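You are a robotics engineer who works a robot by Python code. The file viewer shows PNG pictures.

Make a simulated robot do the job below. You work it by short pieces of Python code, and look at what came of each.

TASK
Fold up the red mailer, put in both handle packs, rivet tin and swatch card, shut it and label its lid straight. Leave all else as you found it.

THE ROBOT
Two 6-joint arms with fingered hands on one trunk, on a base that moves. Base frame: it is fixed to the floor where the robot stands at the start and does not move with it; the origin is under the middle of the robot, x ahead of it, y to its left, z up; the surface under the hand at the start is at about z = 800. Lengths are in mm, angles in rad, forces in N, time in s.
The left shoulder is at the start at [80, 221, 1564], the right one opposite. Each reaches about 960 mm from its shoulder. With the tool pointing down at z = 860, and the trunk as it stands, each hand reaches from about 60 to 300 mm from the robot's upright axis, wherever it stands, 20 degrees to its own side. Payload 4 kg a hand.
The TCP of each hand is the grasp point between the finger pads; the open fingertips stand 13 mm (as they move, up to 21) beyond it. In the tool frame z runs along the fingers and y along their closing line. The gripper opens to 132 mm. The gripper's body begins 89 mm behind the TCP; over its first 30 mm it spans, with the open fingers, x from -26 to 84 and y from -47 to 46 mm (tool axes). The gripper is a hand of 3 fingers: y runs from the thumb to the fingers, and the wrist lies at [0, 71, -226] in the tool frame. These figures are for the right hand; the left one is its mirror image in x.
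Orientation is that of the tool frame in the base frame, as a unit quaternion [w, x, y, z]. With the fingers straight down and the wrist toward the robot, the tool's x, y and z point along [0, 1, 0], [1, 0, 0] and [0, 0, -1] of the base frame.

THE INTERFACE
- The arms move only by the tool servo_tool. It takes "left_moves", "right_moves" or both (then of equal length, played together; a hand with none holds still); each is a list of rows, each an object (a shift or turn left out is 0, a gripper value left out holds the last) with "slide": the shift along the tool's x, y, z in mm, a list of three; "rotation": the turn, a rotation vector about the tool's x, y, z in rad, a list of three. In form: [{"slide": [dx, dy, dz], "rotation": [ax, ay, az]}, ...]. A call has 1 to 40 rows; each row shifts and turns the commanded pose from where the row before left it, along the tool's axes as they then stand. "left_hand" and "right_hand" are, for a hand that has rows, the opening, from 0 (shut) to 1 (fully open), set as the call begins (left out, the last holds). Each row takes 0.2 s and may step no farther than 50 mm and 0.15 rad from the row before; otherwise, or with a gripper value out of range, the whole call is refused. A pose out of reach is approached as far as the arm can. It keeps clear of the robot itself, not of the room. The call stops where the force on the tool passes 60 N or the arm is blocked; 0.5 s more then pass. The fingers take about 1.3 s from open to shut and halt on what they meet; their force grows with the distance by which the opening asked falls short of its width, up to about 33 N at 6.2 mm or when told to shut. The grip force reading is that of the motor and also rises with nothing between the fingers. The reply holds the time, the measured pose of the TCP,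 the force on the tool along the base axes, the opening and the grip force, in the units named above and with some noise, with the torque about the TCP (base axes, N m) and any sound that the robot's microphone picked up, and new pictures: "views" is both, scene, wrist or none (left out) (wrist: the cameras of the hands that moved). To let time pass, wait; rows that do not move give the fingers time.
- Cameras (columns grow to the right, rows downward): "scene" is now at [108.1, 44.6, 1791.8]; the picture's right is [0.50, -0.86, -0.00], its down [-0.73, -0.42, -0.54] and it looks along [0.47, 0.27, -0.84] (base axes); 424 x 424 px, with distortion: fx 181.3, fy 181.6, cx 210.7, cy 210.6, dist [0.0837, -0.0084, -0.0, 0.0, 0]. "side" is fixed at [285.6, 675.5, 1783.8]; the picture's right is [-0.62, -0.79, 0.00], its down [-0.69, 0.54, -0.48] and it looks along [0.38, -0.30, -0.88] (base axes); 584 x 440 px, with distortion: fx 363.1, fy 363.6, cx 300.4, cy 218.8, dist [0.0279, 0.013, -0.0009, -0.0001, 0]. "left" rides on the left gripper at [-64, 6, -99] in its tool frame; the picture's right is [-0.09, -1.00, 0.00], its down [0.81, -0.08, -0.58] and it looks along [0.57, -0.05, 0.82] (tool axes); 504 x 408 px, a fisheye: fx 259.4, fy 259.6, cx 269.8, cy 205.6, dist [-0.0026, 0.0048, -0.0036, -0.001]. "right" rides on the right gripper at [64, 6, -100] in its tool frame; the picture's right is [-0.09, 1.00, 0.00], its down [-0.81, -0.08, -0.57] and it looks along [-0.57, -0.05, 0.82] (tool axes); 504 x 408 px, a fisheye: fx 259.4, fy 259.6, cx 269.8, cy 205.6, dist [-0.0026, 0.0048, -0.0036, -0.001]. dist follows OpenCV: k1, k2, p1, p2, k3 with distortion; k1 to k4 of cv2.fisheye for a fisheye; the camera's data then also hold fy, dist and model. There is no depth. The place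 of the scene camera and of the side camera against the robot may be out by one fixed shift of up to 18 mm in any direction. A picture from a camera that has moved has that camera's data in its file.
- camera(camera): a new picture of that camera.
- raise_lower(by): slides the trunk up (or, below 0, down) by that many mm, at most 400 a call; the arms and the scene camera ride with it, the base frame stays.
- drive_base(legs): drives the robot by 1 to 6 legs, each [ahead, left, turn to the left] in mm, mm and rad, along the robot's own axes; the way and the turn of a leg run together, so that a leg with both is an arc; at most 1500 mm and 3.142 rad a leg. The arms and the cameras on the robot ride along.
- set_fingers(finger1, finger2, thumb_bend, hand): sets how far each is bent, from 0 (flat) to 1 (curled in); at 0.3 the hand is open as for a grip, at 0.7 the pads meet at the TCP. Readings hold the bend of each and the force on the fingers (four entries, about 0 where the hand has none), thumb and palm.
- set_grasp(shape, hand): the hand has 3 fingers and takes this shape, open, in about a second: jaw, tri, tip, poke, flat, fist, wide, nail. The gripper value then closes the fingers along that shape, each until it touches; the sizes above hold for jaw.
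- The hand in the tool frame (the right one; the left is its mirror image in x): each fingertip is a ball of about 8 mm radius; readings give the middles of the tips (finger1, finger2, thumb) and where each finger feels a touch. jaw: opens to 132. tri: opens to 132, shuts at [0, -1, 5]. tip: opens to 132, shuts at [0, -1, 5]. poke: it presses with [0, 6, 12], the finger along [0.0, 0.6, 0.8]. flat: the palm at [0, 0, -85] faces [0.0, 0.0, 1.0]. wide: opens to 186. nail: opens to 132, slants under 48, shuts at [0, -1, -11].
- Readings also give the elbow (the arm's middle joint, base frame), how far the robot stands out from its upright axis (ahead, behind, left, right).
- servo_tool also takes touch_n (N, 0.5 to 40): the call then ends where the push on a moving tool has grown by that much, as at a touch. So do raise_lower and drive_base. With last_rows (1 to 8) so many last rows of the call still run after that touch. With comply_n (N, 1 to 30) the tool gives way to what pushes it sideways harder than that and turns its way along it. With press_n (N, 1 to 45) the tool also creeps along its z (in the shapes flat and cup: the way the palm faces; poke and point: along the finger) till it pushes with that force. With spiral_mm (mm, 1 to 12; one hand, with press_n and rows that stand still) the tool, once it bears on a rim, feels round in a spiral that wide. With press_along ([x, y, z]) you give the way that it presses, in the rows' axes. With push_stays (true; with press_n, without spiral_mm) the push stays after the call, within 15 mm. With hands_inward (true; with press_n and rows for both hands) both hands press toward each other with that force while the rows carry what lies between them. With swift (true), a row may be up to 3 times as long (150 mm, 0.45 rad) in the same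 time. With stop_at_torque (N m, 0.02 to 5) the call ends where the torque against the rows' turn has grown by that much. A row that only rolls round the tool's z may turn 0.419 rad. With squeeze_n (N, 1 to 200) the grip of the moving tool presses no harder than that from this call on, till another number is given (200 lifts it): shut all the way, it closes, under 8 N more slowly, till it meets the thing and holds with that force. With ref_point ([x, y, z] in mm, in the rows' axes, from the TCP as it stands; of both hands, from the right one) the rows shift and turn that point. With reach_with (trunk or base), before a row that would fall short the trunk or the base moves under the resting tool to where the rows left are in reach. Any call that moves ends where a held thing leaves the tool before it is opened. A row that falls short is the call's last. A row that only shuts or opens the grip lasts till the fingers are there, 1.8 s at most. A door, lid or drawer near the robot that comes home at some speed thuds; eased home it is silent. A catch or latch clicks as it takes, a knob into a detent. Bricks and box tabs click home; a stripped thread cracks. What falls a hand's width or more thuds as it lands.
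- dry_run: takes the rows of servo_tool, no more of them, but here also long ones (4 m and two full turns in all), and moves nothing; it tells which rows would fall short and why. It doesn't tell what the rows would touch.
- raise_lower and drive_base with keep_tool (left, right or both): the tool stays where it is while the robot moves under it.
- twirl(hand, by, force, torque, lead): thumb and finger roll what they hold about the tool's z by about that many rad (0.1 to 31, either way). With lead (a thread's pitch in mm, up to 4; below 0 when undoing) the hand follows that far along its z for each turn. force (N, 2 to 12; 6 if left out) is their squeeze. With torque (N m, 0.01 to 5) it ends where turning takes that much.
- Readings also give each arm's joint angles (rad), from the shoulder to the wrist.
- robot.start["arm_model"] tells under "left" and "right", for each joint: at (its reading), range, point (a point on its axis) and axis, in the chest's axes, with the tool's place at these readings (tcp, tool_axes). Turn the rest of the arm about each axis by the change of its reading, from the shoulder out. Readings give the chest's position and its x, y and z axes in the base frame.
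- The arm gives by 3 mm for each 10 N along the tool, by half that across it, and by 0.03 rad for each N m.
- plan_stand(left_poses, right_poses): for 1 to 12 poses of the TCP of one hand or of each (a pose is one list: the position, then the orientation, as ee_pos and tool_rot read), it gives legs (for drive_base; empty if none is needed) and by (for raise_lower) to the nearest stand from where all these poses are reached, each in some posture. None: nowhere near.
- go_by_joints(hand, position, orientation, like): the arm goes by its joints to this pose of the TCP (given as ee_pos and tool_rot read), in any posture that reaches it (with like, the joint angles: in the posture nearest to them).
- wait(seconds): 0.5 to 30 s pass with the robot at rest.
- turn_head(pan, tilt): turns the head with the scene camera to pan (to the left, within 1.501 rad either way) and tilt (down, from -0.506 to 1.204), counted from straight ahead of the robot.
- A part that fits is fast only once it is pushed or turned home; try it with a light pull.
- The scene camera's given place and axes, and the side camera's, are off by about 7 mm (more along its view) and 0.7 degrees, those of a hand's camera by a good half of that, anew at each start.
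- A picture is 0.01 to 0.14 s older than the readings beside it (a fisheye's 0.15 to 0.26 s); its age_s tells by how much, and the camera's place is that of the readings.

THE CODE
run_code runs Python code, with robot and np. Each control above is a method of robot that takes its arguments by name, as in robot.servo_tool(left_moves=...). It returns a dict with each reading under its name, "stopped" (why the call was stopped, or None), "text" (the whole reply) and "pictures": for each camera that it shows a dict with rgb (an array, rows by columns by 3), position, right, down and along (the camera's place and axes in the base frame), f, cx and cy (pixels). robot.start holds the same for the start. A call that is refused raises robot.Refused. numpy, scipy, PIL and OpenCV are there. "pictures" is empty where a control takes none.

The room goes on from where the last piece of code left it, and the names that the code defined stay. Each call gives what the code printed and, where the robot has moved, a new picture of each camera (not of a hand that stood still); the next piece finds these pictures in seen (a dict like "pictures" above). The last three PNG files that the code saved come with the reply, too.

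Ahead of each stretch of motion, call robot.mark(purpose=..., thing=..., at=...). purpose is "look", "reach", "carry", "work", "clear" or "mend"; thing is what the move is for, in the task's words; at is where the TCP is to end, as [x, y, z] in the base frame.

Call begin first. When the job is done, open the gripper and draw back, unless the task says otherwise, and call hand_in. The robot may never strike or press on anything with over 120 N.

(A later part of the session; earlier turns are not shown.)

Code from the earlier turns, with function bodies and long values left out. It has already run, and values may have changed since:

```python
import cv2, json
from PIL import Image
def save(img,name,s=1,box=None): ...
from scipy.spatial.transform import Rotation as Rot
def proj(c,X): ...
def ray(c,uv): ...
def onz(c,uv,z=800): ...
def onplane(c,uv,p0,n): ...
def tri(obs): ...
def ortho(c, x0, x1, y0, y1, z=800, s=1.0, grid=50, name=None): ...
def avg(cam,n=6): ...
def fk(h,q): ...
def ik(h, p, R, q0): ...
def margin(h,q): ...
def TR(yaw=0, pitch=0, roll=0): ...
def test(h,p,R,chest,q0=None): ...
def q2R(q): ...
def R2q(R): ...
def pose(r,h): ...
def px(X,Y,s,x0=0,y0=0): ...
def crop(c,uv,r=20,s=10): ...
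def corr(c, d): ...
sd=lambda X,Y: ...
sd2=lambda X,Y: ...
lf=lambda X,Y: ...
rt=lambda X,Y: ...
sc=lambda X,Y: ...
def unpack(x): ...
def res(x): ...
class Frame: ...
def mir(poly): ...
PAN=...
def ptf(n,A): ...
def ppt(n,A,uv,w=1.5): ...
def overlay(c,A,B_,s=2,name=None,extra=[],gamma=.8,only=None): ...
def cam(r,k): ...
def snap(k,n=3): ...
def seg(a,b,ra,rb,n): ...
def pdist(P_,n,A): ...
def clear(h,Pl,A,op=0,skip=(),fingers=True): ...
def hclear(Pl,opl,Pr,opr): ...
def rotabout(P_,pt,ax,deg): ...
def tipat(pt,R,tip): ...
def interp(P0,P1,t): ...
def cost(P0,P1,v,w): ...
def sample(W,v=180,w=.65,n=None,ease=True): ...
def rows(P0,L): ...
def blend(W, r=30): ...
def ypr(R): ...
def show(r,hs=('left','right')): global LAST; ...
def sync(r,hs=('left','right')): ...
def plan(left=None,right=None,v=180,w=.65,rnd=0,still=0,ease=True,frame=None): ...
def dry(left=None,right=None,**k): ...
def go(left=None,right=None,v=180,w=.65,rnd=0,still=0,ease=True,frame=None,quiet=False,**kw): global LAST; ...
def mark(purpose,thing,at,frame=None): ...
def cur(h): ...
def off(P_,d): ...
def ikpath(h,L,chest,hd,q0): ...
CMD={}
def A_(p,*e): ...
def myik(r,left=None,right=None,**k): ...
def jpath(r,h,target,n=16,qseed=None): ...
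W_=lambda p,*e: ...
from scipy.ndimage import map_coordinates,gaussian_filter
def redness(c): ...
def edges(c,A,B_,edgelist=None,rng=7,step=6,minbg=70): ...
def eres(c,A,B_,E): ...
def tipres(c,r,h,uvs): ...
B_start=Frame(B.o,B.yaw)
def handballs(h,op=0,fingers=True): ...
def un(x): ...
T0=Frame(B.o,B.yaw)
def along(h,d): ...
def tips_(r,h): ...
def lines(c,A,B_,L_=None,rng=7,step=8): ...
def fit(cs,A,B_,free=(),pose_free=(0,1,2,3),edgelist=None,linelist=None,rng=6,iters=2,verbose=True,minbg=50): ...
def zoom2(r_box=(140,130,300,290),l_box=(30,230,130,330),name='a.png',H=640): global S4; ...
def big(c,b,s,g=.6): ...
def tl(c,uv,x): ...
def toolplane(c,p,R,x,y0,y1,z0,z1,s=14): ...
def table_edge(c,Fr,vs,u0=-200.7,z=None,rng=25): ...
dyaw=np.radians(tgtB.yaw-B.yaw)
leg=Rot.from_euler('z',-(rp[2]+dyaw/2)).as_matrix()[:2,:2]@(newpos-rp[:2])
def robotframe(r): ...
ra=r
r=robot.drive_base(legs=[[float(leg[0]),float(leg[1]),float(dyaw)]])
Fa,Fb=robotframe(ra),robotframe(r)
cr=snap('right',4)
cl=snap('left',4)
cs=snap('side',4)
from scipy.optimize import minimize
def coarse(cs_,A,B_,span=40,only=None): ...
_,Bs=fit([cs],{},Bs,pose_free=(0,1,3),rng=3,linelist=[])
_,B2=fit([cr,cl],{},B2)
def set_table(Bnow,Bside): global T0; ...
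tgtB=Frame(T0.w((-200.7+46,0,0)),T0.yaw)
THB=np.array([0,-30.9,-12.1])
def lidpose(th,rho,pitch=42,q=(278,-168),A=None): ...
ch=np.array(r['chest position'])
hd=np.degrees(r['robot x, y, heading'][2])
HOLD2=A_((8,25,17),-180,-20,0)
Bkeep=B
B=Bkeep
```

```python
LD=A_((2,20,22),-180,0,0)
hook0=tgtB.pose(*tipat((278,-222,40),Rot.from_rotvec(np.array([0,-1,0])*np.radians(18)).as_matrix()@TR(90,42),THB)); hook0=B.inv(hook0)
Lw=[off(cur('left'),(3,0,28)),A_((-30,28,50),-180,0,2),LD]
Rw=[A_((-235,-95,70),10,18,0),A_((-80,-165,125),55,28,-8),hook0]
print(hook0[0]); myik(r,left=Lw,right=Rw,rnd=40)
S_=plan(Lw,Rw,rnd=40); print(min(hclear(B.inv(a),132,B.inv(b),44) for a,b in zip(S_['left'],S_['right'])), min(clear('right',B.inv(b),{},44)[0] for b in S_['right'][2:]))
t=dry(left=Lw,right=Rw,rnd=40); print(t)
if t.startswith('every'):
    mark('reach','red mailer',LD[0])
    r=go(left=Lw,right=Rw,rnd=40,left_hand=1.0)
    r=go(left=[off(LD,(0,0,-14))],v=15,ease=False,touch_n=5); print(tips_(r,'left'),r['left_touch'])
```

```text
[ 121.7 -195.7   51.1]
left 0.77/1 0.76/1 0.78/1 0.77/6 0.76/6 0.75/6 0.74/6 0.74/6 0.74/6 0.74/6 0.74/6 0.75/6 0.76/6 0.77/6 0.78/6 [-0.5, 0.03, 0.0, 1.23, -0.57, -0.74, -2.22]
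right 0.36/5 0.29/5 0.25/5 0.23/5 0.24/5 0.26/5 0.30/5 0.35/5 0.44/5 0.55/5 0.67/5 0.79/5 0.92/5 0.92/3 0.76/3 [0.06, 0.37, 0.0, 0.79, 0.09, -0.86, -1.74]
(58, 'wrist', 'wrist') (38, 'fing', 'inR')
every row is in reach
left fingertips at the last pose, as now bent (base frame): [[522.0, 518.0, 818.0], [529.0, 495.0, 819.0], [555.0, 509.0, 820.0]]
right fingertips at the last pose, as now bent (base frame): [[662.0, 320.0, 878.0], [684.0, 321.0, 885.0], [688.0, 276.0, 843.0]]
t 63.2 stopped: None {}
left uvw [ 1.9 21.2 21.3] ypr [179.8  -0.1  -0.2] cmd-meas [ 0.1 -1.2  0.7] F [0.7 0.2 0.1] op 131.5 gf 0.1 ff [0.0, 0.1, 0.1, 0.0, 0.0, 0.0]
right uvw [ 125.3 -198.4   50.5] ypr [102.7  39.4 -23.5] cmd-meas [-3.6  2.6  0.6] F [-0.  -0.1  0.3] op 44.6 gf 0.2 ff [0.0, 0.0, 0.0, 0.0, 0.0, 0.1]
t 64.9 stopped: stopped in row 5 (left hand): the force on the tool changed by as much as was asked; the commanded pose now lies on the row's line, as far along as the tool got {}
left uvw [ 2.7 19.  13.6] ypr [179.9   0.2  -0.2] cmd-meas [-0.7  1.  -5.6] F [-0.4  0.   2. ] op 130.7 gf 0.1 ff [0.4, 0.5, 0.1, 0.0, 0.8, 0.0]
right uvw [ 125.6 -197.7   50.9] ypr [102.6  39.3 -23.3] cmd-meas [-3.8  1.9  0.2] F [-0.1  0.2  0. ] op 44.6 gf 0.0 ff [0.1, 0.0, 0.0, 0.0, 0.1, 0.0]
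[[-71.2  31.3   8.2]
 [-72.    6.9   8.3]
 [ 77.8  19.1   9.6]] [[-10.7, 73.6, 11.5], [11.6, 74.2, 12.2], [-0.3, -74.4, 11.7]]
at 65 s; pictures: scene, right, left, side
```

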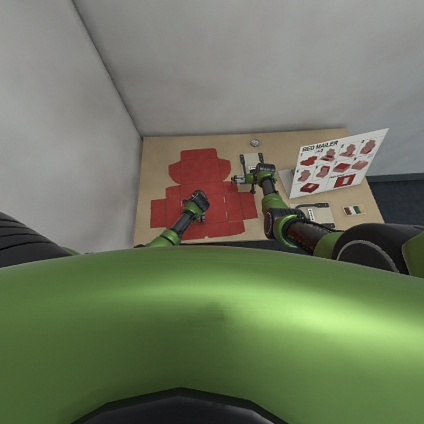

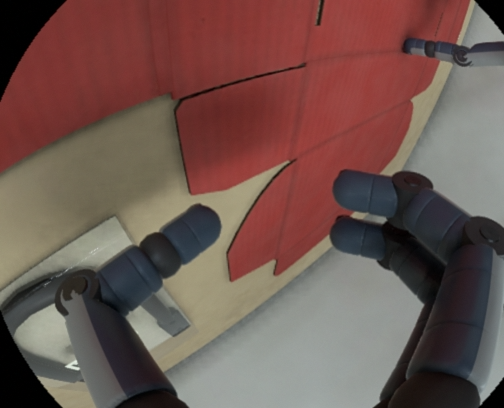

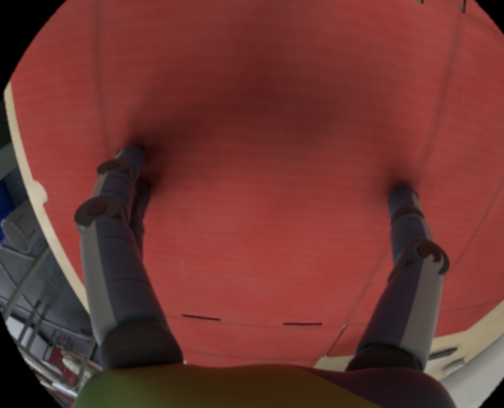

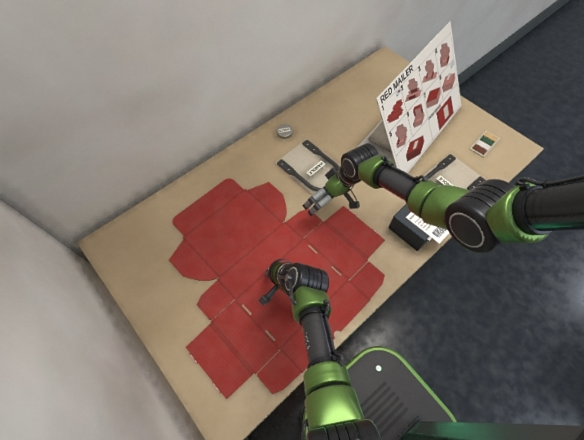

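```python
Pl=cur('left'); Pt=B.inv(tgtB.pose(*Pl))
mark('carry','red mailer',Pt[0])
r=go(left=[Pt],v=80,press_n=9,still=1); sync(r,['left'])
cr=snap('right',3); cl=snap('left',3); cs=snap('side',4)
Bs=coarse([cs],{},Frame(B_start.w((-150,0,0)),B_start.yaw)); _,Bs=fit([cs],{},Bs,pose_free=(0,1,3),rng=3,linelist=[])
print('in table frame',B_start.l(Bs.o),Bs.yaw-B_start.yaw)
Bg=Frame(T0.w(B_start.l(Bs.o)),T0.yaw+Bs.yaw-B_start.yaw)
_,B2=fit([cr,cl],{},Bg,rng=10); print(r['left_touch'],r['left_finger forces'])
```

```text
t 67.4 stopped: None {}
left uvw [-137.4   25.5   13.1] ypr [177.5   0.2   0.2] cmd-meas [-2.2  1.4  0.5] F [ 4.6  0.4 11.1] op 131.6 gf 0.1 ff [2.4, 4.3, 0.1, 0.0, 4.1, 0.1]
right uvw [ 125.2 -197.4   51.1] ypr [102.6  39.3 -23.3] cmd-meas [-3.5  1.7  0. ] F [ 1.1  0.1 -0.3] op 44.6 gf 0.0 ff [0.1, 0.1, 0.0, 0.0, 0.0, 0.0]
fit [(229, 0.17)] d [ 0.2 -1.1  0. ] dyaw 0.02 {}
in table frame [-142.9   -1.2    0. ] 0.8697068106484922
fit [(170, 0.42), (134, 1.52)] d [ 0.2  1.6 -0.1] dyaw 0.17 {}
[[-12.1, 72.9, 12.0], [11.3, 73.7, 12.0], [0.2, -76.2, 10.7]] [2.4, 4.3, 0.1, 0.0, 4.1, 0.1]
at 67 s; pictures: scene, left, side
```

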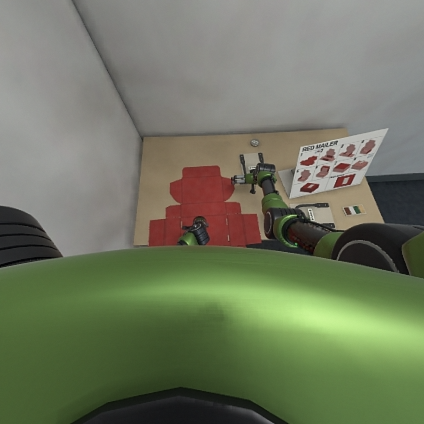

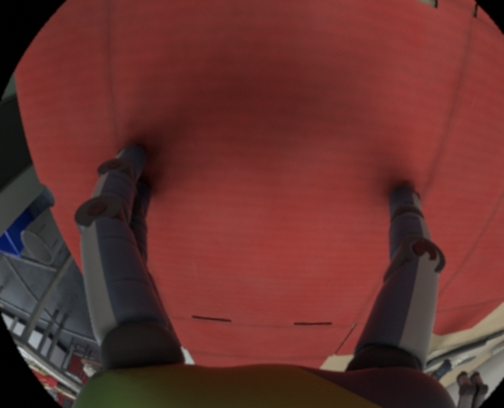

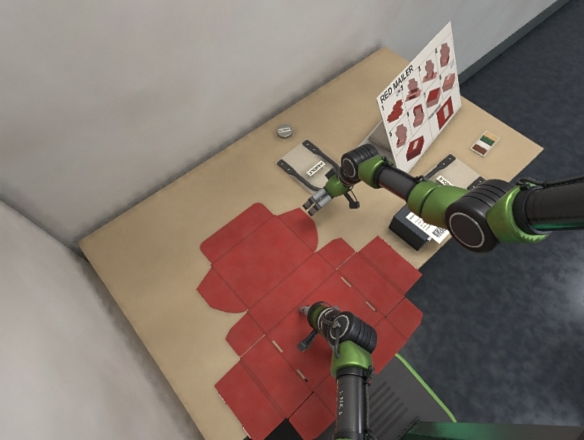

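```python
B=B2
Pl=cur('left'); Pt=B.inv(Frame(T0.w((-200.7+43,0,0)),T0.yaw-.2).pose(*Pl))
mark('carry','red mailer',Pt[0])
r=go(left=[Pt],v=40,press_n=9,still=1,quiet=True); sync(r,['left'])
cr=snap('right',3); cl=snap('left',3); cs=snap('side',4)
_,Bs=fit([cs],{},Frame(B_start.w((-154,0,0)),B_start.yaw),pose_free=(0,1,3),rng=4,linelist=[],iters=3)
print('in table frame',B_start.l(Bs.o),Bs.yaw-B_start.yaw)
Bg=Frame(T0.w(B_start.l(Bs.o)),T0.yaw+Bs.yaw-B_start.yaw)
_,B=fit([cr,cl],{},Bg,rng=8); UE=B.l(T0.w((-200.7,0,0)))[0]; print('edge at u',UE)
Pl=cur('left'); print(Pl[0])
rock=[rotabout(Pl,(UE,0,-1),(0,-1,0),a) for a in (4,8)]
mark('work','red mailer',rock[-1][0])
r=go(left=rock,v=40,w=.2,still=1); print(r['left_finger forces'])
cr=snap('right',3); cs=snap('side',3)
save(cr['rgb'],'a.png',2)
```

```text
fit [(226, 0.18)] d [-1.4 -1.   0. ] dyaw -0.12 {}
in table frame [-155.4   -1.     0. ] -0.12335612550178832
fit [(164, 0.33), (135, 1.08)] d [-0.5 -0.6  0.7] dyaw 0.39 {}
edge at u -44.85138986700361
[-8.7 20.5 11.3]
t 69.9 stopped: None {}
left uvw [-12.6  19.4  16.3] ypr [178.5  -7.   -0. ] cmd-meas [ 1.8  1.1 -0.1] F [ 3.2 -0.6  9.6] op 130.7 gf 0.1 ff [6.1, 1.4, 0.0, 0.0, 1.4, 0.0]
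right uvw [ 278.2 -192.2   50.4] ypr [105.1  39.3 -23.3] cmd-meas [-3.5  1.6  0. ] F [-0.5  0.5 -0.2] op 44.6 gf 0.0 ff [0.1, 0.0, 0.0, 0.0, 0.0, 0.1]
[6.1, 1.4, 0.0, 0.0, 1.4, 0.0]
at 70 s; pictures: scene, left, side, a.png
```

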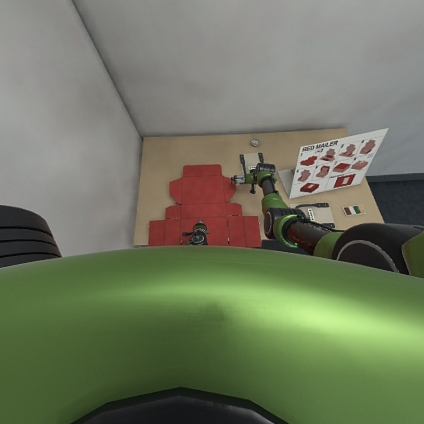

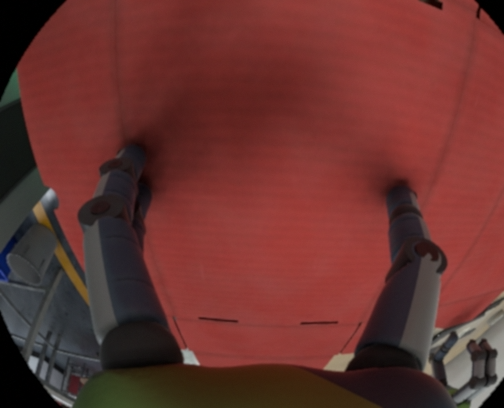

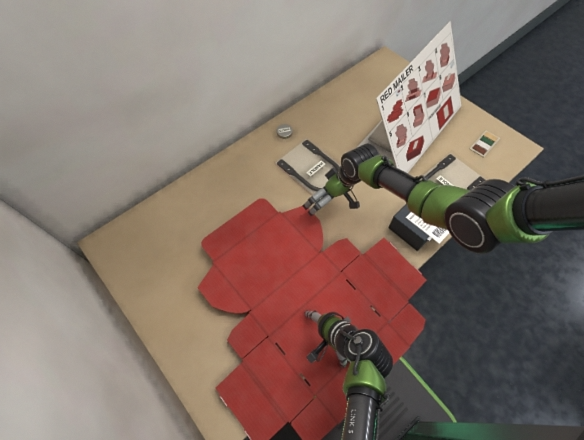

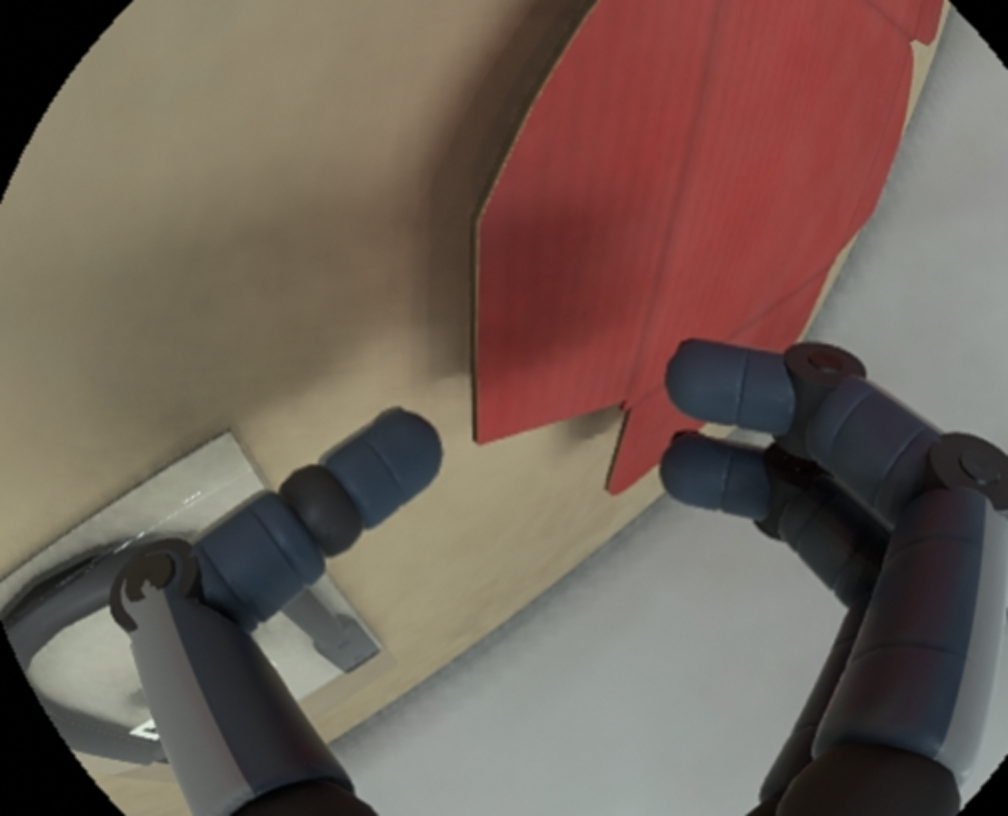

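```python
for uv in (px(478,442,2),px(480,217,2)):
    print(B.l(onplane(cr,uv,B.w((0,-193,0)),B.R[:,1])))
for uv,v in ((px(622,405,2),-122),(px(610,492,2),-116)): print(B.l(onplane(cr,uv,B.w((0,v,0)),B.R[:,1])))
a=B.l(onplane(cr,px(478,442,2),B.w((311.5,0,0)),B.R[:,0])); print(a)
a=B.l(onplane(cr,px(480,217,2),B.w((246.5,0,0)),B.R[:,0])); print(a)
print(tips_(r,'right'),tips_(r,'left'))
```

```text
[ 307.3 -193.    32. ]
[ 241.4 -193.    29.3]
[ 339.4 -122.    31.5]
[ 400.7 -116.    37.8]
[ 311.5 -191.    29.5]
[ 246.5 -187.    21.6]
[[ 258.1 -177.    73.9]
 [ 280.5 -177.1   80.4]
 [ 281.8 -223.6   39.6]] [[-85.4  33.6   1. ]
 [-85.9   8.7   2.6]
 [ 61.1  16.9  21.3]]
at 70 s; pictures: none, as the robot has not moved
```

```python
sync(r,['right'])
Rh=Rot.from_rotvec(np.array([0,-1,0])*np.radians(15)).as_matrix()@TR(90,42)
W=[tipat((280,-216,13),Rh,THB),tipat((280,-166,13),Rh,THB)]
mark('reach','red mailer',W[-1][0])
r=go(right=W,v=70,rnd=10,still=3); print(tips_(r,'right'),r.get('right_touch'),r['right_mean force'])
F0=B.R.T@np.array(r['right_mean force'])
cr=snap('right',2); save(cr['rgb'],'a.png',1.5)
mark('work','red mailer',Pl[0])
r=go(left=[rock[0],off(Pl,(0,0,-2))],v=40,w=.25,still=3); print(r['left_finger forces'],r['right_mean force'],r.get('right_touch'))
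```

```text
t 73.0 stopped: None {}
left uvw [-12.8  19.5  15.9] ypr [178.5  -7.2  -0.1] cmd-meas [2.  1.  0.3] F [ 1.8 -0.3  8.7] op 129.5 gf 0.0 ff [2.3, 5.2, 0.1, 0.0, 1.4, 0.1]
right uvw [ 275.3 -134.1   25.8] ypr [103.1  40.1 -20.3] cmd-meas [ 1.7 -0.8 -1.5] F [ 0.7 -0.4  0.8] op 44.6 gf 0.1 ff [0.0, 0.0, 0.0, 0.0, 0.1, 0.1]
[[ 256.3 -119.    50.2]
 [ 279.  -119.2   55.7]
 [ 278.5 -165.5   14.7]] None [-0.17, -0.19, -0.08]
t 75.1 stopped: None {}
left uvw [-10.4  18.7  11.4] ypr [178.4   0.1   0.2] cmd-meas [ 1.6  1.8 -2.1] F [ 0.4  0.9 14.6] op 131.6 gf 0.1 ff [4.6, 3.6, 0.1, 0.0, 6.2, 0.0]
right uvw [ 275.4 -135.1   26.7] ypr [103.2  40.3 -20.3] cmd-meas [ 1.5  0.2 -2.4] F [-0.6  0.  -1.4] op 43.9 gf 0.1 ff [0.1, 0.0, 0.1, 0.0, 1.2, 0.0]
[4.6, 3.6, 0.1, 0.0, 6.2, 0.0] [-0.29, -0.05, -1.73] [None, None, [-1.4, -41.5, -39.3]]
at 75 s; pictures: scene, right, left, side, a.png
```

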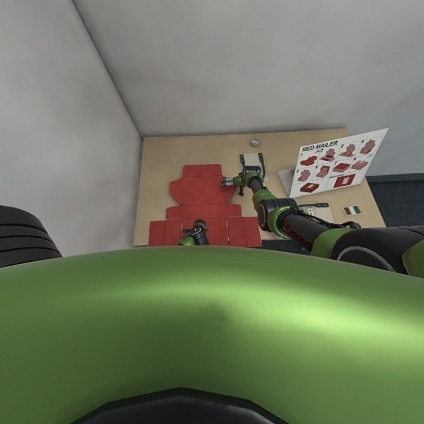

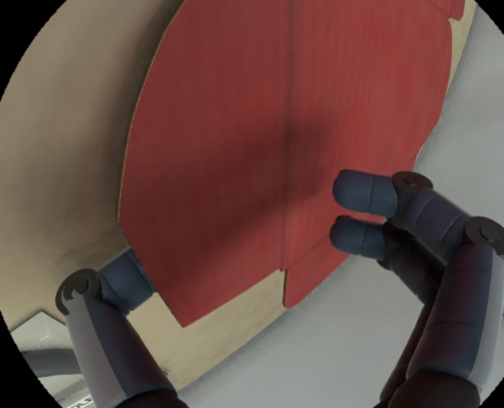

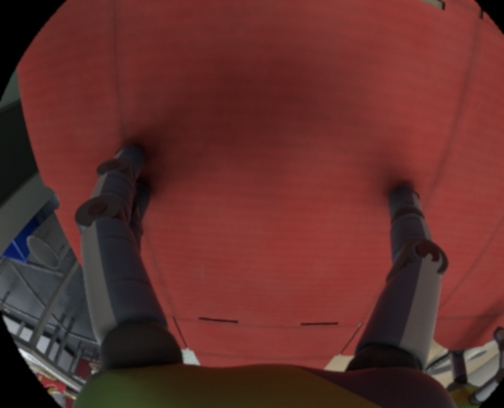

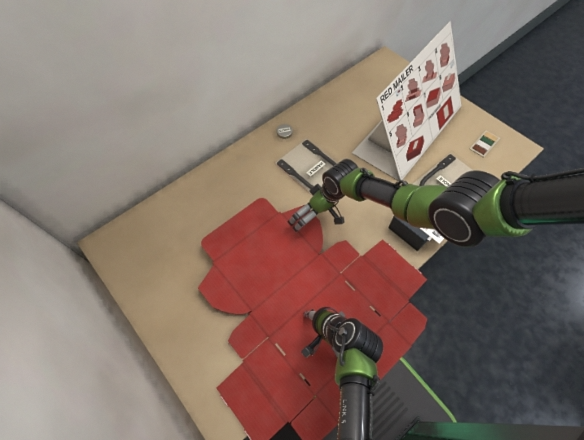

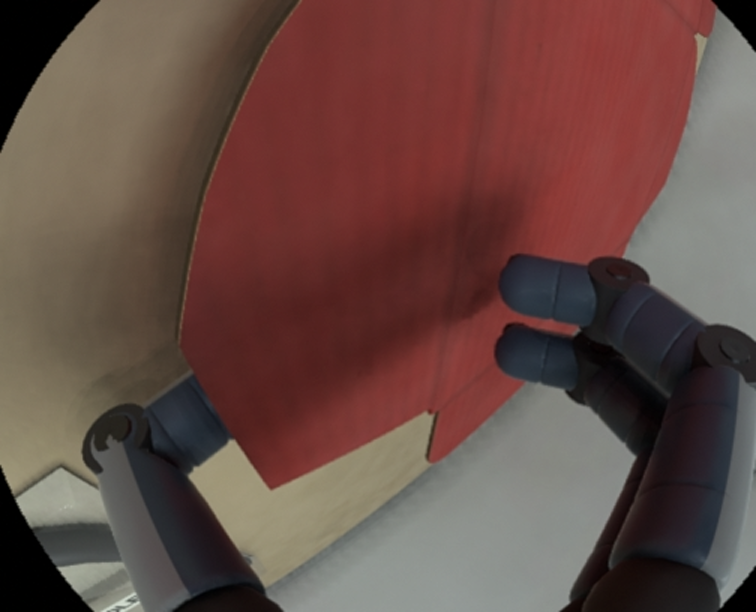

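```python
def lidpose(th,rho,pitch,q=(278,-158),lid=6):
    A={'back':th,'lid':min(lid,th*.3)}
    pt=ppt('dR',A,q,-9)
    R=Rot.from_rotvec(np.array([0,-1,0])*np.radians(rho)).as_matrix()@TR(90,pitch)
    return tipat(pt,R,THB),A
ch=np.array(r['chest position']); hd=np.degrees(r['robot x, y, heading'][2])
HOLD2=A_((-5,25,10),-180,-38,0)
for pitches,sched in (([48,56,58,58,58,58],[22,35,48,62,72,82]),([48,56,62,66,66,66],[22,35,48,62,72,80])):
    q=np.array(r['right_joint angles']); Pp=CMD['right']
    for th,rho,pitch in zip((20,45,70,95,110,122),sched,pitches):
        P_,A=lidpose(th,rho,pitch); P1=B.pose(*P_); o,q=ikpath('right',sample([Pp,P1],300,1),ch,hd,q); Pp=P1
        print(th,rho,P_[0],min(o),q.round(2).tolist(),clear('right',P_,A,44,skip=('dR',)),clear('left',HOLD2,A,10,skip=('base',))[0],hclear(HOLD2,10,P_,44))
myik(r,left=[HOLD2]); print(dry(left=[HOLD2]))
```

```text
20 22 [ 261.3 -128.3   80.5] (1.0, 3, 1.03) [-0.02, 0.24, 0.0, 1.03, 0.19, -0.9, -1.72] [(45, 'fing', 'lid'), (63, 'fing', 'tuck')] (18, 'fing', 'front') (256, 'fing', 'fing')
45 35 [ 212.  -130.7  150.8] (1.04, 6, 1.45) [0.07, -0.02, 0.0, 1.45, 0.45, -0.91, -1.96] [(45, 'fing', 'lid'), (55, 'fing', 'tuck')] (18, 'fing', 'front') (236, 'fing', 'fing')
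70 48 [ 139.1 -131.4  192.1] (0.78, 6, 1.73) [0.14, -0.29, 0.0, 1.73, 0.67, -0.79, -2.22] [(38, 'fing', 'lid'), (43, 'fing', 'tuck')] (18, 'fing', 'front') (203, 'body', 'fing')
95 62 [  55.4 -131.4  198.5] (0.15, 6, 1.8) [0.27, -0.53, 0.0, 1.8, 1.19, -0.65, -2.86] [(29, 'fing', 'lid'), (31, 'fing', 'tuck')] (18, 'fing', 'front') (157, 'body', 'fing')
110 72 [   6.  -131.4  184.5] (-0.42, 6, 1.69) [0.46, -0.61, 0.0, 1.69, 1.61, -0.8, -3.43] [(24, 'fing', 'lid'), (25, 'fing', 'tuck')] (18, 'fing', 'front') (129, 'neck', 'fing')
122 82 [ -30.1 -131.4  163.7] (-0.76, 6, 1.5) [0.78, -0.59, 0.0, 1.5, 1.73, -1.16, -3.76] [(22, 'fing', 'lid'), (23, 'fing', 'tuck')] (18, 'fing', 'front') (113, 'neck', 'fing')
20 22 [ 261.3 -128.3   80.5] (1.0, 3, 1.03) [-0.02, 0.24, 0.0, 1.03, 0.19, -0.9, -1.72] [(45, 'fing', 'lid'), (63, 'fing', 'tuck')] (18, 'fing', 'front') (256, 'fing', 'fing')
45 35 [ 212.  -130.7  150.8] (1.04, 6, 1.45) [0.07, -0.02, 0.0, 1.45, 0.45, -0.91, -1.96] [(45, 'fing', 'lid'), (55, 'fing', 'tuck')] (18, 'fing', 'front') (236, 'fing', 'fing')
70 48 [ 137.7 -132.8  193.4] (0.67, 6, 1.69) [0.18, -0.26, 0.0, 1.69, 0.77, -0.85, -2.33] [(41, 'fing', 'lid'), (45, 'fing', 'tuck')] (18, 'fing', 'front') (206, 'body', 'fing')
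95 62 [  52.3 -134.4  200.2] (0.06, 6, 1.73) [0.38, -0.46, 0.0, 1.73, 1.24, -0.88, -2.94] [(34, 'fing', 'lid'), (36, 'fing', 'tuck')] (18, 'fing', 'front') (165, 'neck', 'fing')
110 72 [   2.7 -134.4  185.6] (-0.37, 6, 1.64) [0.57, -0.53, 0.0, 1.64, 1.5, -1.03, -3.37] [(29, 'fing', 'lid'), (31, 'fing', 'tuck')] (18, 'fing', 'front') (138, 'neck', 'fing')
122 80 [ -33.5 -134.4  165. ] (-0.65, 6, 1.49) [0.81, -0.53, 0.0, 1.49, 1.58, -1.27, -3.65] [(25, 'fing', 'lid'), (27, 'fing', 'tuck')] (18, 'fing', 'front') (123, 'neck', 'fing')
left 0.86/1 0.84/1 0.83/0 0.73/0 0.64/0 0.56/0 0.52/0 [-1.35, -0.25, 0.0, 1.14, -1.51, -1.31, -0.91]
every row is in reach
left fingertips at the last pose, as now bent (base frame): [[332.0, 514.0, 760.0], [334.0, 490.0, 760.0], [450.0, 508.0, 853.0]]
at 75 s; pictures: scene, side
```

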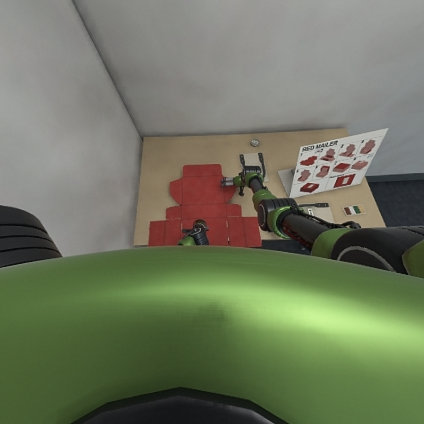

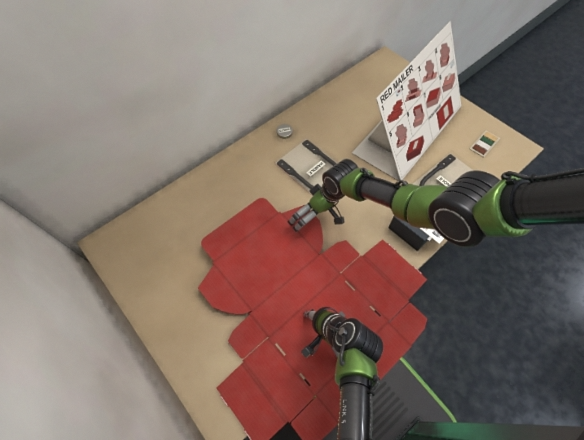

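```python
W=[lidpose(th,rho,p_,q)[0] for th,rho,p_,q in ((13,18,45,(279,-163)),(22,22,50,(278,-160)),(36,29,54,(278,-158)),(50,37,56,(278,-158)))]
mark('work','red mailer',W[-1][0])
r=go(right=W,v=70,w=.4,still=5); print(r['left_finger forces'],B.R.T@np.array(r['right_mean force']),r.get('right_touch'))
cr=snap('right',2); cl=snap('left',2); cs=snap('side',3)
A={'back':50,'lid':6}
Image.fromarray(np.hstack([overlay(cr,A,B,1.6),overlay(cl,A,B,1.6)])).save('a.png')
def sideB(B_): return Frame(B_start.w(T0.l(B_.o)),B_start.yaw+B_.yaw-T0.yaw)
Image.fromarray(overlay(cs,A,sideB(B),3.5)[550:1500,550:1600]).save('b.png')
```

```text
t 79.3 stopped: None {}
left uvw [-10.1  18.6  11.5] ypr [178.4   0.    0.3] cmd-meas [ 1.3  1.9 -2.2] F [ 2.1  2.2 16.3] op 131.6 gf 0.1 ff [3.5, 5.6, 0.1, 0.0, 7.5, 0.1]
right uvw [ 198.  -131.1  160.9] ypr [131.8  41.4 -53.6] cmd-meas [1.2 0.4 0.6] F [ 1.1 -1.3 -1. ] op 44.7 gf 0.0 ff [0.0, 0.1, 0.1, 0.1, 1.7, 0.0]
[3.5, 5.6, 0.1, 0.0, 7.5, 0.1] [ 0.8 -0.2 -1.9] [None, None, [2.2, -24.8, -15.1]]
at 79 s; pictures: scene, right, side, a.png, b.png
```

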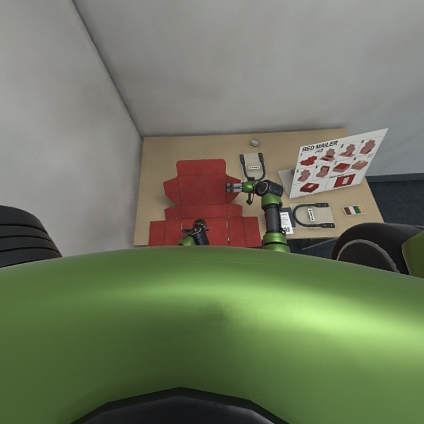

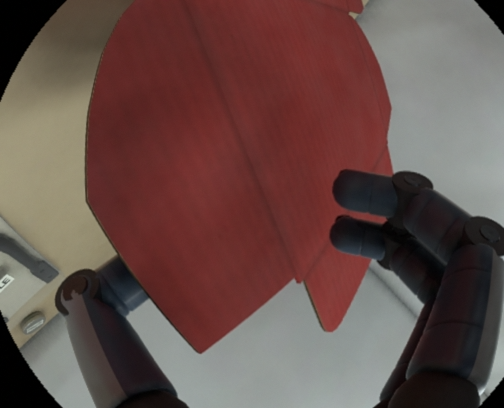

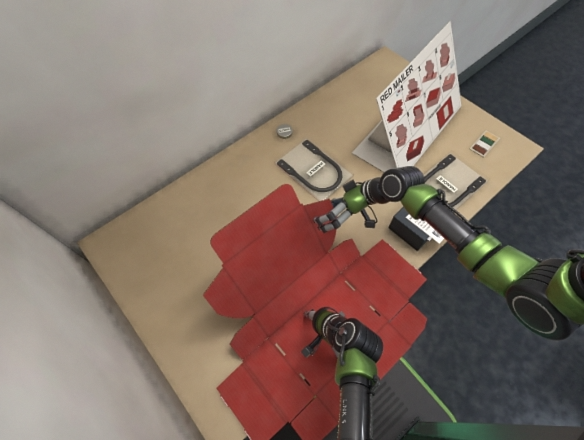

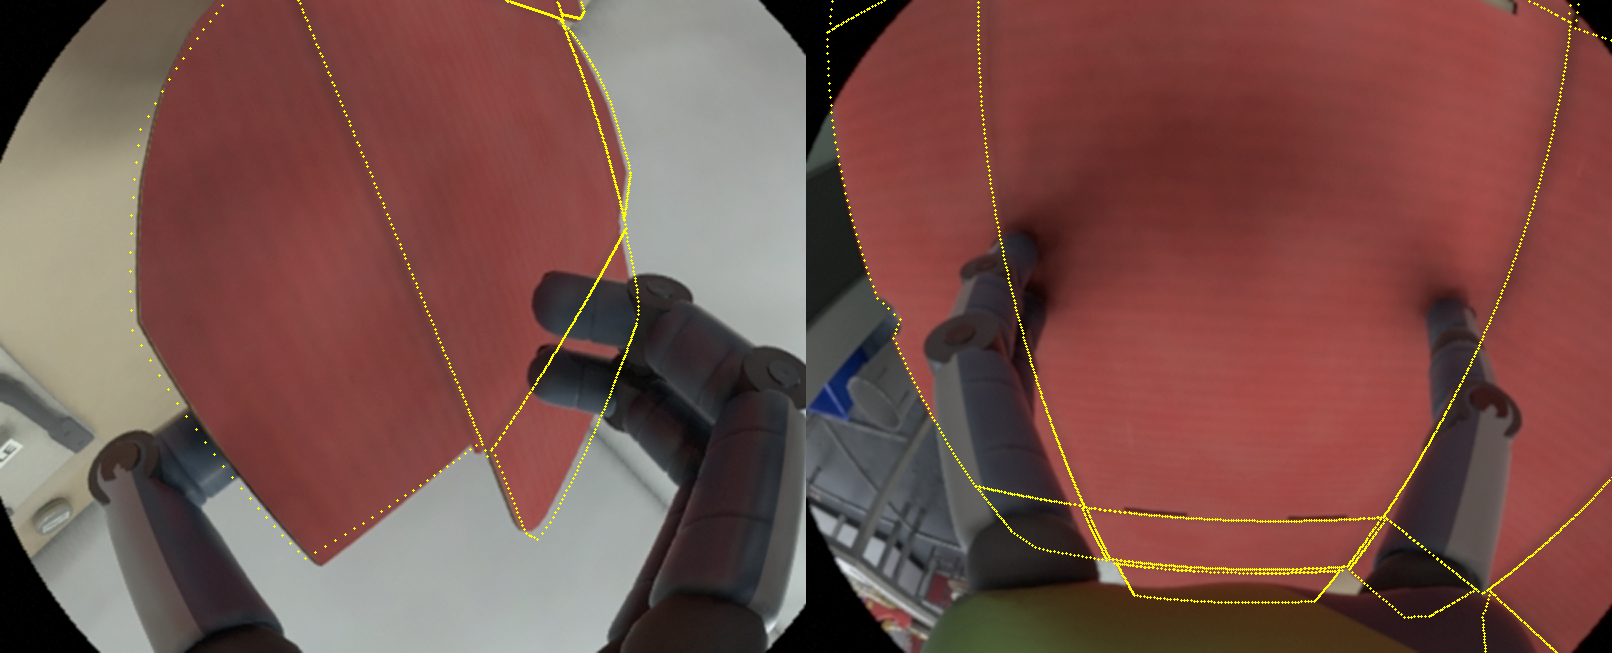

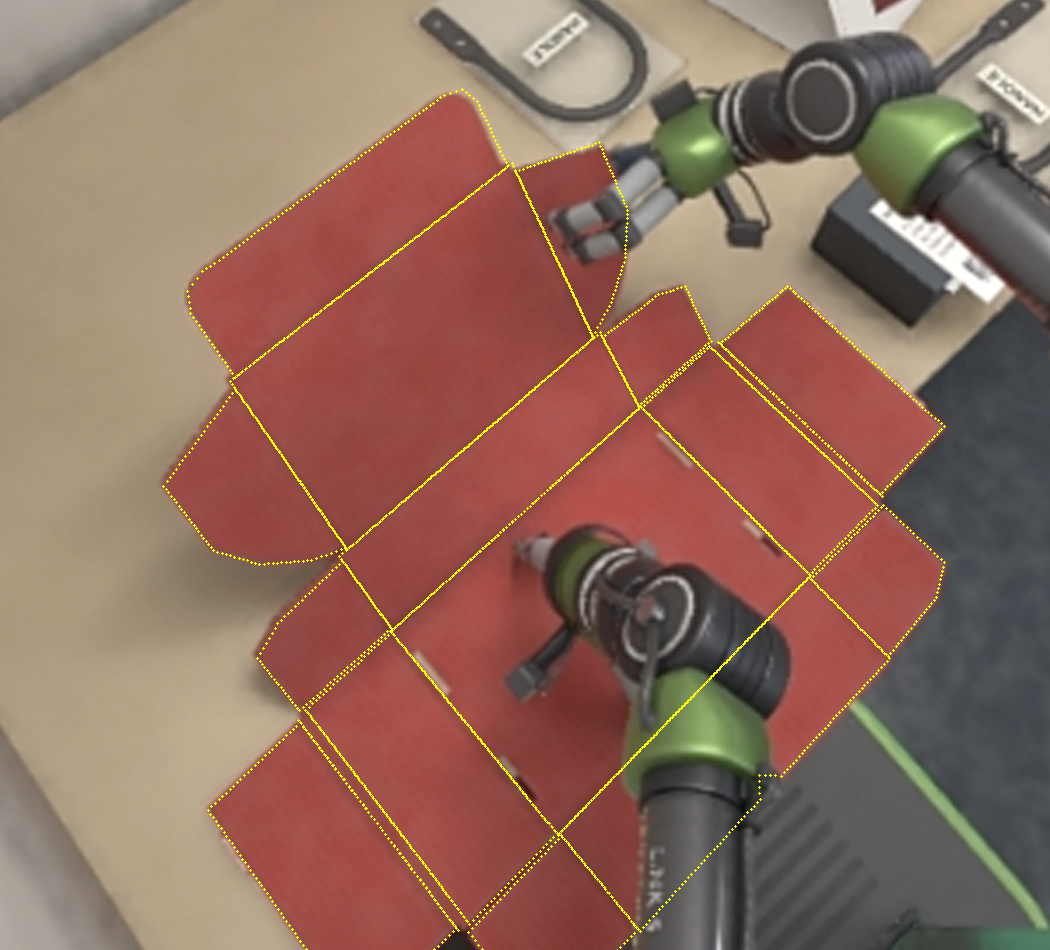

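```python
sch=((62,42,57),(74,47,58),(85,51,59),(95,54,60),(104,56,60))
W=[lidpose(th,rho,p_)[0] for th,rho,p_ in sch]
P_,A=lidpose(*sch[-1]); print(clear('right',P_,A,44,skip=('dR',)),clear('left',cur('left'),A,132,skip=('base',)),hclear(cur('left'),132,P_,44))
myik(r,right=W,v=80)
t=dry(right=W,v=80); print(t)
if t.startswith('every'):
    mark('work','red mailer',W[-1][0])
    r=go(right=W,v=80,w=.4,still=4); print(r['left_finger forces'],B.R.T@np.array(r['right_mean force']),r.get('right_touch'))
    cr=snap('right',2); cl=snap('left',2); cs=snap('side',3)
    Image.fromarray(np.hstack([overlay(cr,A,B,1.6),overlay(cl,A,B,1.6)])).save('a.png')
    Image.fromarray(overlay(cs,A,sideB(B),3.5)[550:1500,550:1600]).save('b.png')
```

```text
[(14, 'fing', 'lid'), (16, 'fing', 'tuck')] [(10, 'fing', 'back'), (12, 'fing', 'lid')] (100, 'wrist', 'fing')
right 1.01/3 0.95/3 0.90/3 0.86/3 0.82/3 0.78/3 0.72/6 0.65/6 0.56/6 0.47/6 0.38/6 0.30/6 0.25/6 [0.34, -0.56, 0.0, 1.86, 1.06, -0.78, -2.75]
right hand would fall short: row 12, 13 (row 12: the arm would meet the robot's body; short by 12.0 mm and 0.017 rad; no clear posture reaches the last pose from here; it does with the base 0.0 mm ahead and 100.0 to the left; it does with the tool turned by [-0.14, 0.0, -0.209] rad about the base axes; with reach_with the robot looks for a place from which the rows are in reach)
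right fingertips at the last pose, as now bent (base frame): [[396.0, 354.0, 1006.0], [410.0, 355.0, 1026.0], [448.0, 326.0, 987.0]]
at 79 s; pictures: scene, side
```

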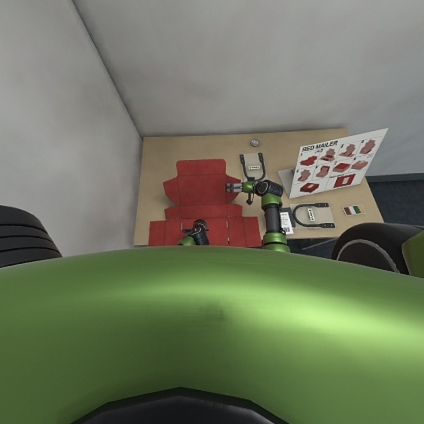

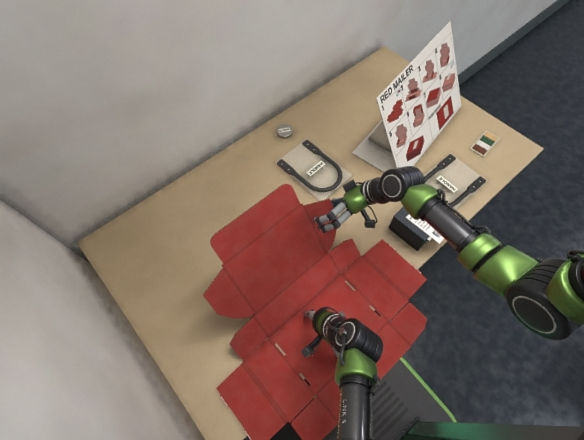

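```python
for pe,re in ((52,57),(48,59),(45,60),(50,54)):
    sch=((62,42,55),(74,47,54),(85,51,(53+pe)/2),(95,re-3,pe),(104,re,pe))
    W=[lidpose(th,rho,p_)[0] for th,rho,p_ in sch]
    P_,A=lidpose(*sch[-1]); print(pe,re,clear('right',P_,A,44,skip=('dR',)))
    myik(r,right=W,v=80); print(dry(right=W,v=80)[:150])
```

```text
52 57 [(11, 'fing', 'lid'), (11, 'fing', 'tuck')]
right 1.00/3 0.94/3 0.88/3 0.83/3 0.79/3 0.75/3 0.71/3 0.69/3 0.66/1 0.62/1 0.58/1 0.50/6 0.43/6 [0.18, -0.63, 0.0, 1.9, 0.93, -0.51, -2.57]
every row is in reach
right fingertips at the last pose, as now bent (base frame): [[399.0, 361.0, 1003.0], [412.0, 362.0, 1023.0], [448.0, 325.0, 987
48 59 [(11, 'fing', 'lid'), (12, 'fing', 'tuck')]
right 1.00/3 0.94/3 0.88/3 0.83/3 0.79/3 0.75/3 0.71/3 0.67/3 0.64/1 0.59/1 0.55/1 0.51/1 0.50/1 [0.07, -0.66, 0.0, 1.91, 0.83, -0.34, -2.44]
every row is in reach
right fingertips at the last pose, as now bent (base frame): [[402.0, 364.0, 1000.0], [414.0, 365.0, 1020.0], [448.0, 325.0, 987
45 60 [(11, 'fing', 'lid'), (12, 'fing', 'tuck')]
right 1.00/3 0.93/3 0.87/3 0.82/3 0.77/3 0.72/3 0.68/3 0.65/1 0.59/1 0.54/1 0.50/1 0.48/1 [-0.03, -0.67, 0.0, 1.91, 0.53, -0.22, -2.1]
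every row is in reach
right fingertips at the last pose, as now bent (base frame): [[403.0, 367.0, 998.0], [415.0, 367.0, 1019.0], [448.0, 325.0, 987.
50 54 [(7, 'fing', 'lid'), (7, 'fing', 'tuck')]
right 1.00/3 0.94/3 0.88/3 0.83/3 0.79/3 0.75/3 0.71/3 0.68/3 0.65/3 0.61/1 0.57/1 0.53/1 0.52/1 [0.12, -0.64, 0.0, 1.94, 0.7, -0.5, -2.32]
every row is in reach
right fingertips at the last pose, as now bent (base frame): [[402.0, 363.0, 1004.0], [416.0, 363.0, 1024.0], [448.0, 325.0, 987
at 79 s; pictures: scene, side
```

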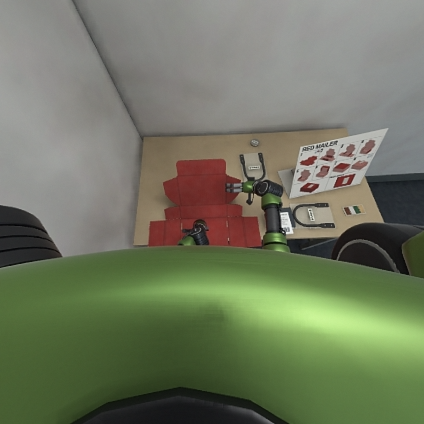

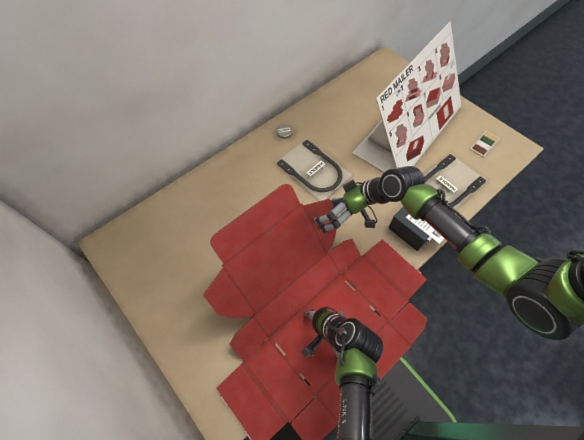

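```python
sch=((62,42,55),(74,47,54),(85,51,52),(95,55,50),(104,58,50))
W=[lidpose(th,rho,p_)[0] for th,rho,p_ in sch]
mark('work','red mailer',W[-1][0])
r=go(right=W,v=80,w=.4,still=4); print(r['left_finger forces'],B.R.T@np.array(r['right_mean force']),r.get('right_touch'))
cr=snap('right',2); cs=snap('side',3); A={'back':104,'lid':6}
im1=overlay(cs,A,sideB(B),3)[450:1300,500:1350]
W=[lidpose(th,rho,p_)[0] for th,rho,p_ in ((95,55,50),(86,52,51))]
mark('clear','red mailer',W[-1][0])
r=go(right=W,v=80,w=.4,still=4); print(B.R.T@np.array(r['right_mean force']),r.get('right_touch'))
cr=snap('right',2); cl=snap('left',2); cs=snap('side',3); A={'back':92,'lid':0}
Image.fromarray(np.hstack([im1,overlay(cs,A,sideB(B),3)[450:1300,500:1350]])).save('b.png')
```

```text
t 83.7 stopped: None {}
left uvw [-10.5  18.4  11.4] ypr [178.4   0.4   0.2] cmd-meas [ 1.7  2.1 -2.1] F [ 1.3  1.4 15.6] op 131.3 gf 0.0 ff [4.9, 3.4, 0.0, 0.0, 6.8, 0.1]
right uvw [  28.7 -127.3  193.3] ypr [135.4  23.7 -68.1] cmd-meas [ 1.5 -1.6 -0.6] F [ 0.4 -0.   1.2] op 44.1 gf 0.0 ff [0.0, 0.0, 0.1, 0.0, 1.1, 0.0]
[4.9, 3.4, 0.0, 0.0, 6.8, 0.1] [ 1.1 -0.1 -0.2] [None, None, [5.7, -27.0, -13.9]]
t 85.7 stopped: None {}
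left uvw [-10.2  18.4  11.9] ypr [178.4   0.1   0.4] cmd-meas [ 1.4  2.1 -2.6] F [ 1.6  0.6 16.4] op 131.7 gf 0.0 ff [3.3, 5.5, 0.0, 0.0, 7.8, 0.1]
right uvw [  87.6 -127.9  200.8] ypr [134.3  28.6 -64.1] cmd-meas [ 1.8 -1.3 -1.1] F [0.9 0.2 0.3] op 44.2 gf 0.1 ff [0.1, 0.0, 0.0, 0.1, 0.8, 0.0]
[ 1.  -0.5 -0. ] [None, None, [5.2, -25.5, -16.2]]
at 86 s; pictures: scene, right, side, b.png
```

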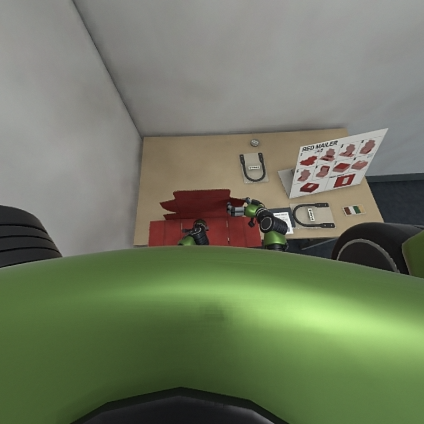

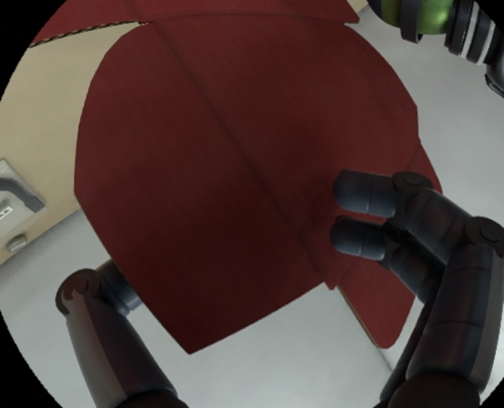

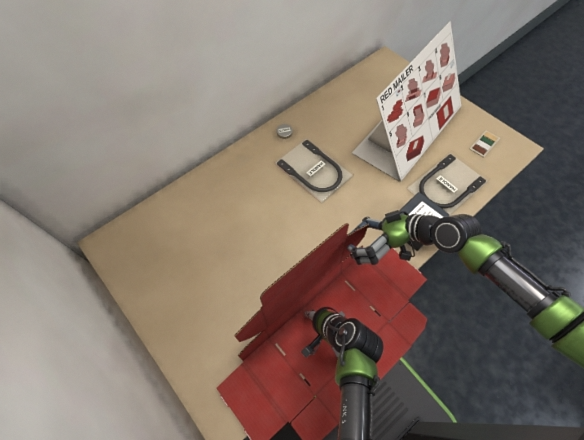

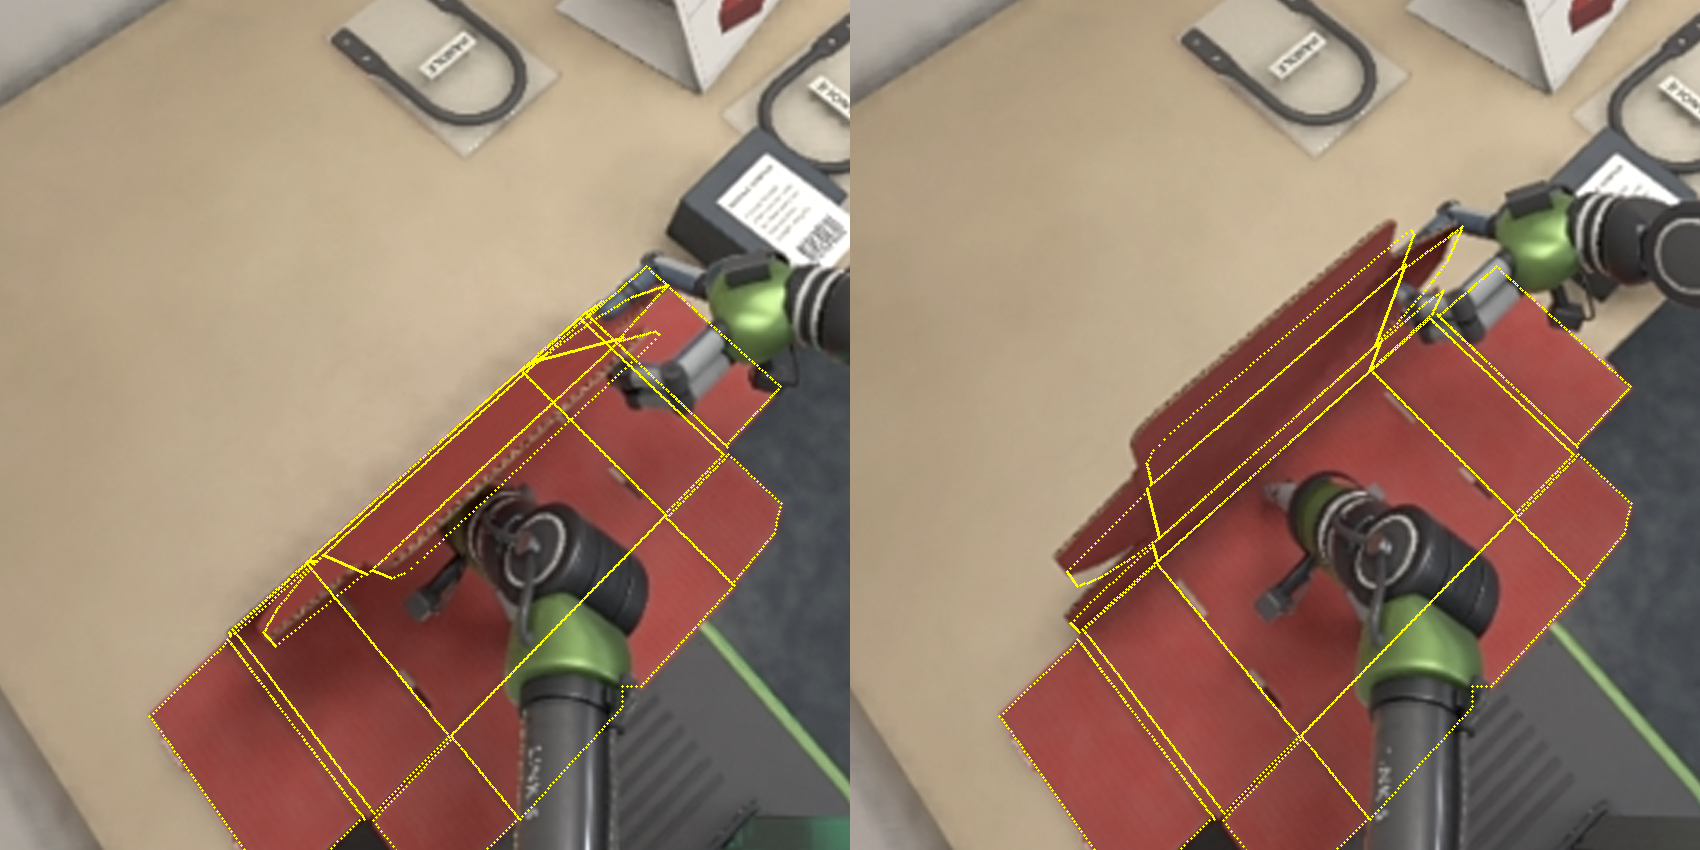

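```python
for th,rho,p_ in ((77,48,53),(68,44,54),(59,41,55),(50,37,56),(41,32,55)):
    r=go(right=[lidpose(th,rho,p_)[0]],v=80,w=.4,still=2,quiet=True,ease=False)
    f=r['right_finger forces'][4]; print(th,f,B.R.T@np.array(r['right_mean force']),r.get('right_touch'))
    if r.get('right_touch') is None: break
cr=snap('right',2); cl=snap('left',2); cs=snap('side',3)
def sfit(A,free,cs_=None,rng=4,iters=3,edgelist=None):
    return fit([cs_ or cs],A,sideB(B),free=free,pose_free=(),rng=rng,linelist=[],iters=iters,edgelist=edgelist)[0]
A=sfit({'back':th+5,'lid':0},('back','lid'),rng=8); A=sfit(A,('back','lid','tuck'))
Image.fromarray(overlay(cs,A,sideB(B),3)[450:1300,500:1350]).save('b.png')
```

```text
77 0.6 [ 0.8  0.4 -0.7] [None, None, [4.5, -26.1, -16.2]]
68 0.5 [ 0.4  0.  -0.4] [None, None, [4.4, -24.9, -15.5]]
59 0.4 [ 0.7 -0.3 -0.6] [None, None, [2.7, -23.9, -15.6]]
50 0.2 [-0.  -0.1 -0.6] None
fit [(222, 0.28)] d [0. 0. 0.] dyaw 0.00 {'back': 50.4, 'lid': 4.1}
fit [(219, 0.21)] d [0. 0. 0.] dyaw 0.00 {'back': 56.1, 'lid': -5.0, 'tuck': 5.1}
at 90 s; pictures: scene, right, side, b.png
```

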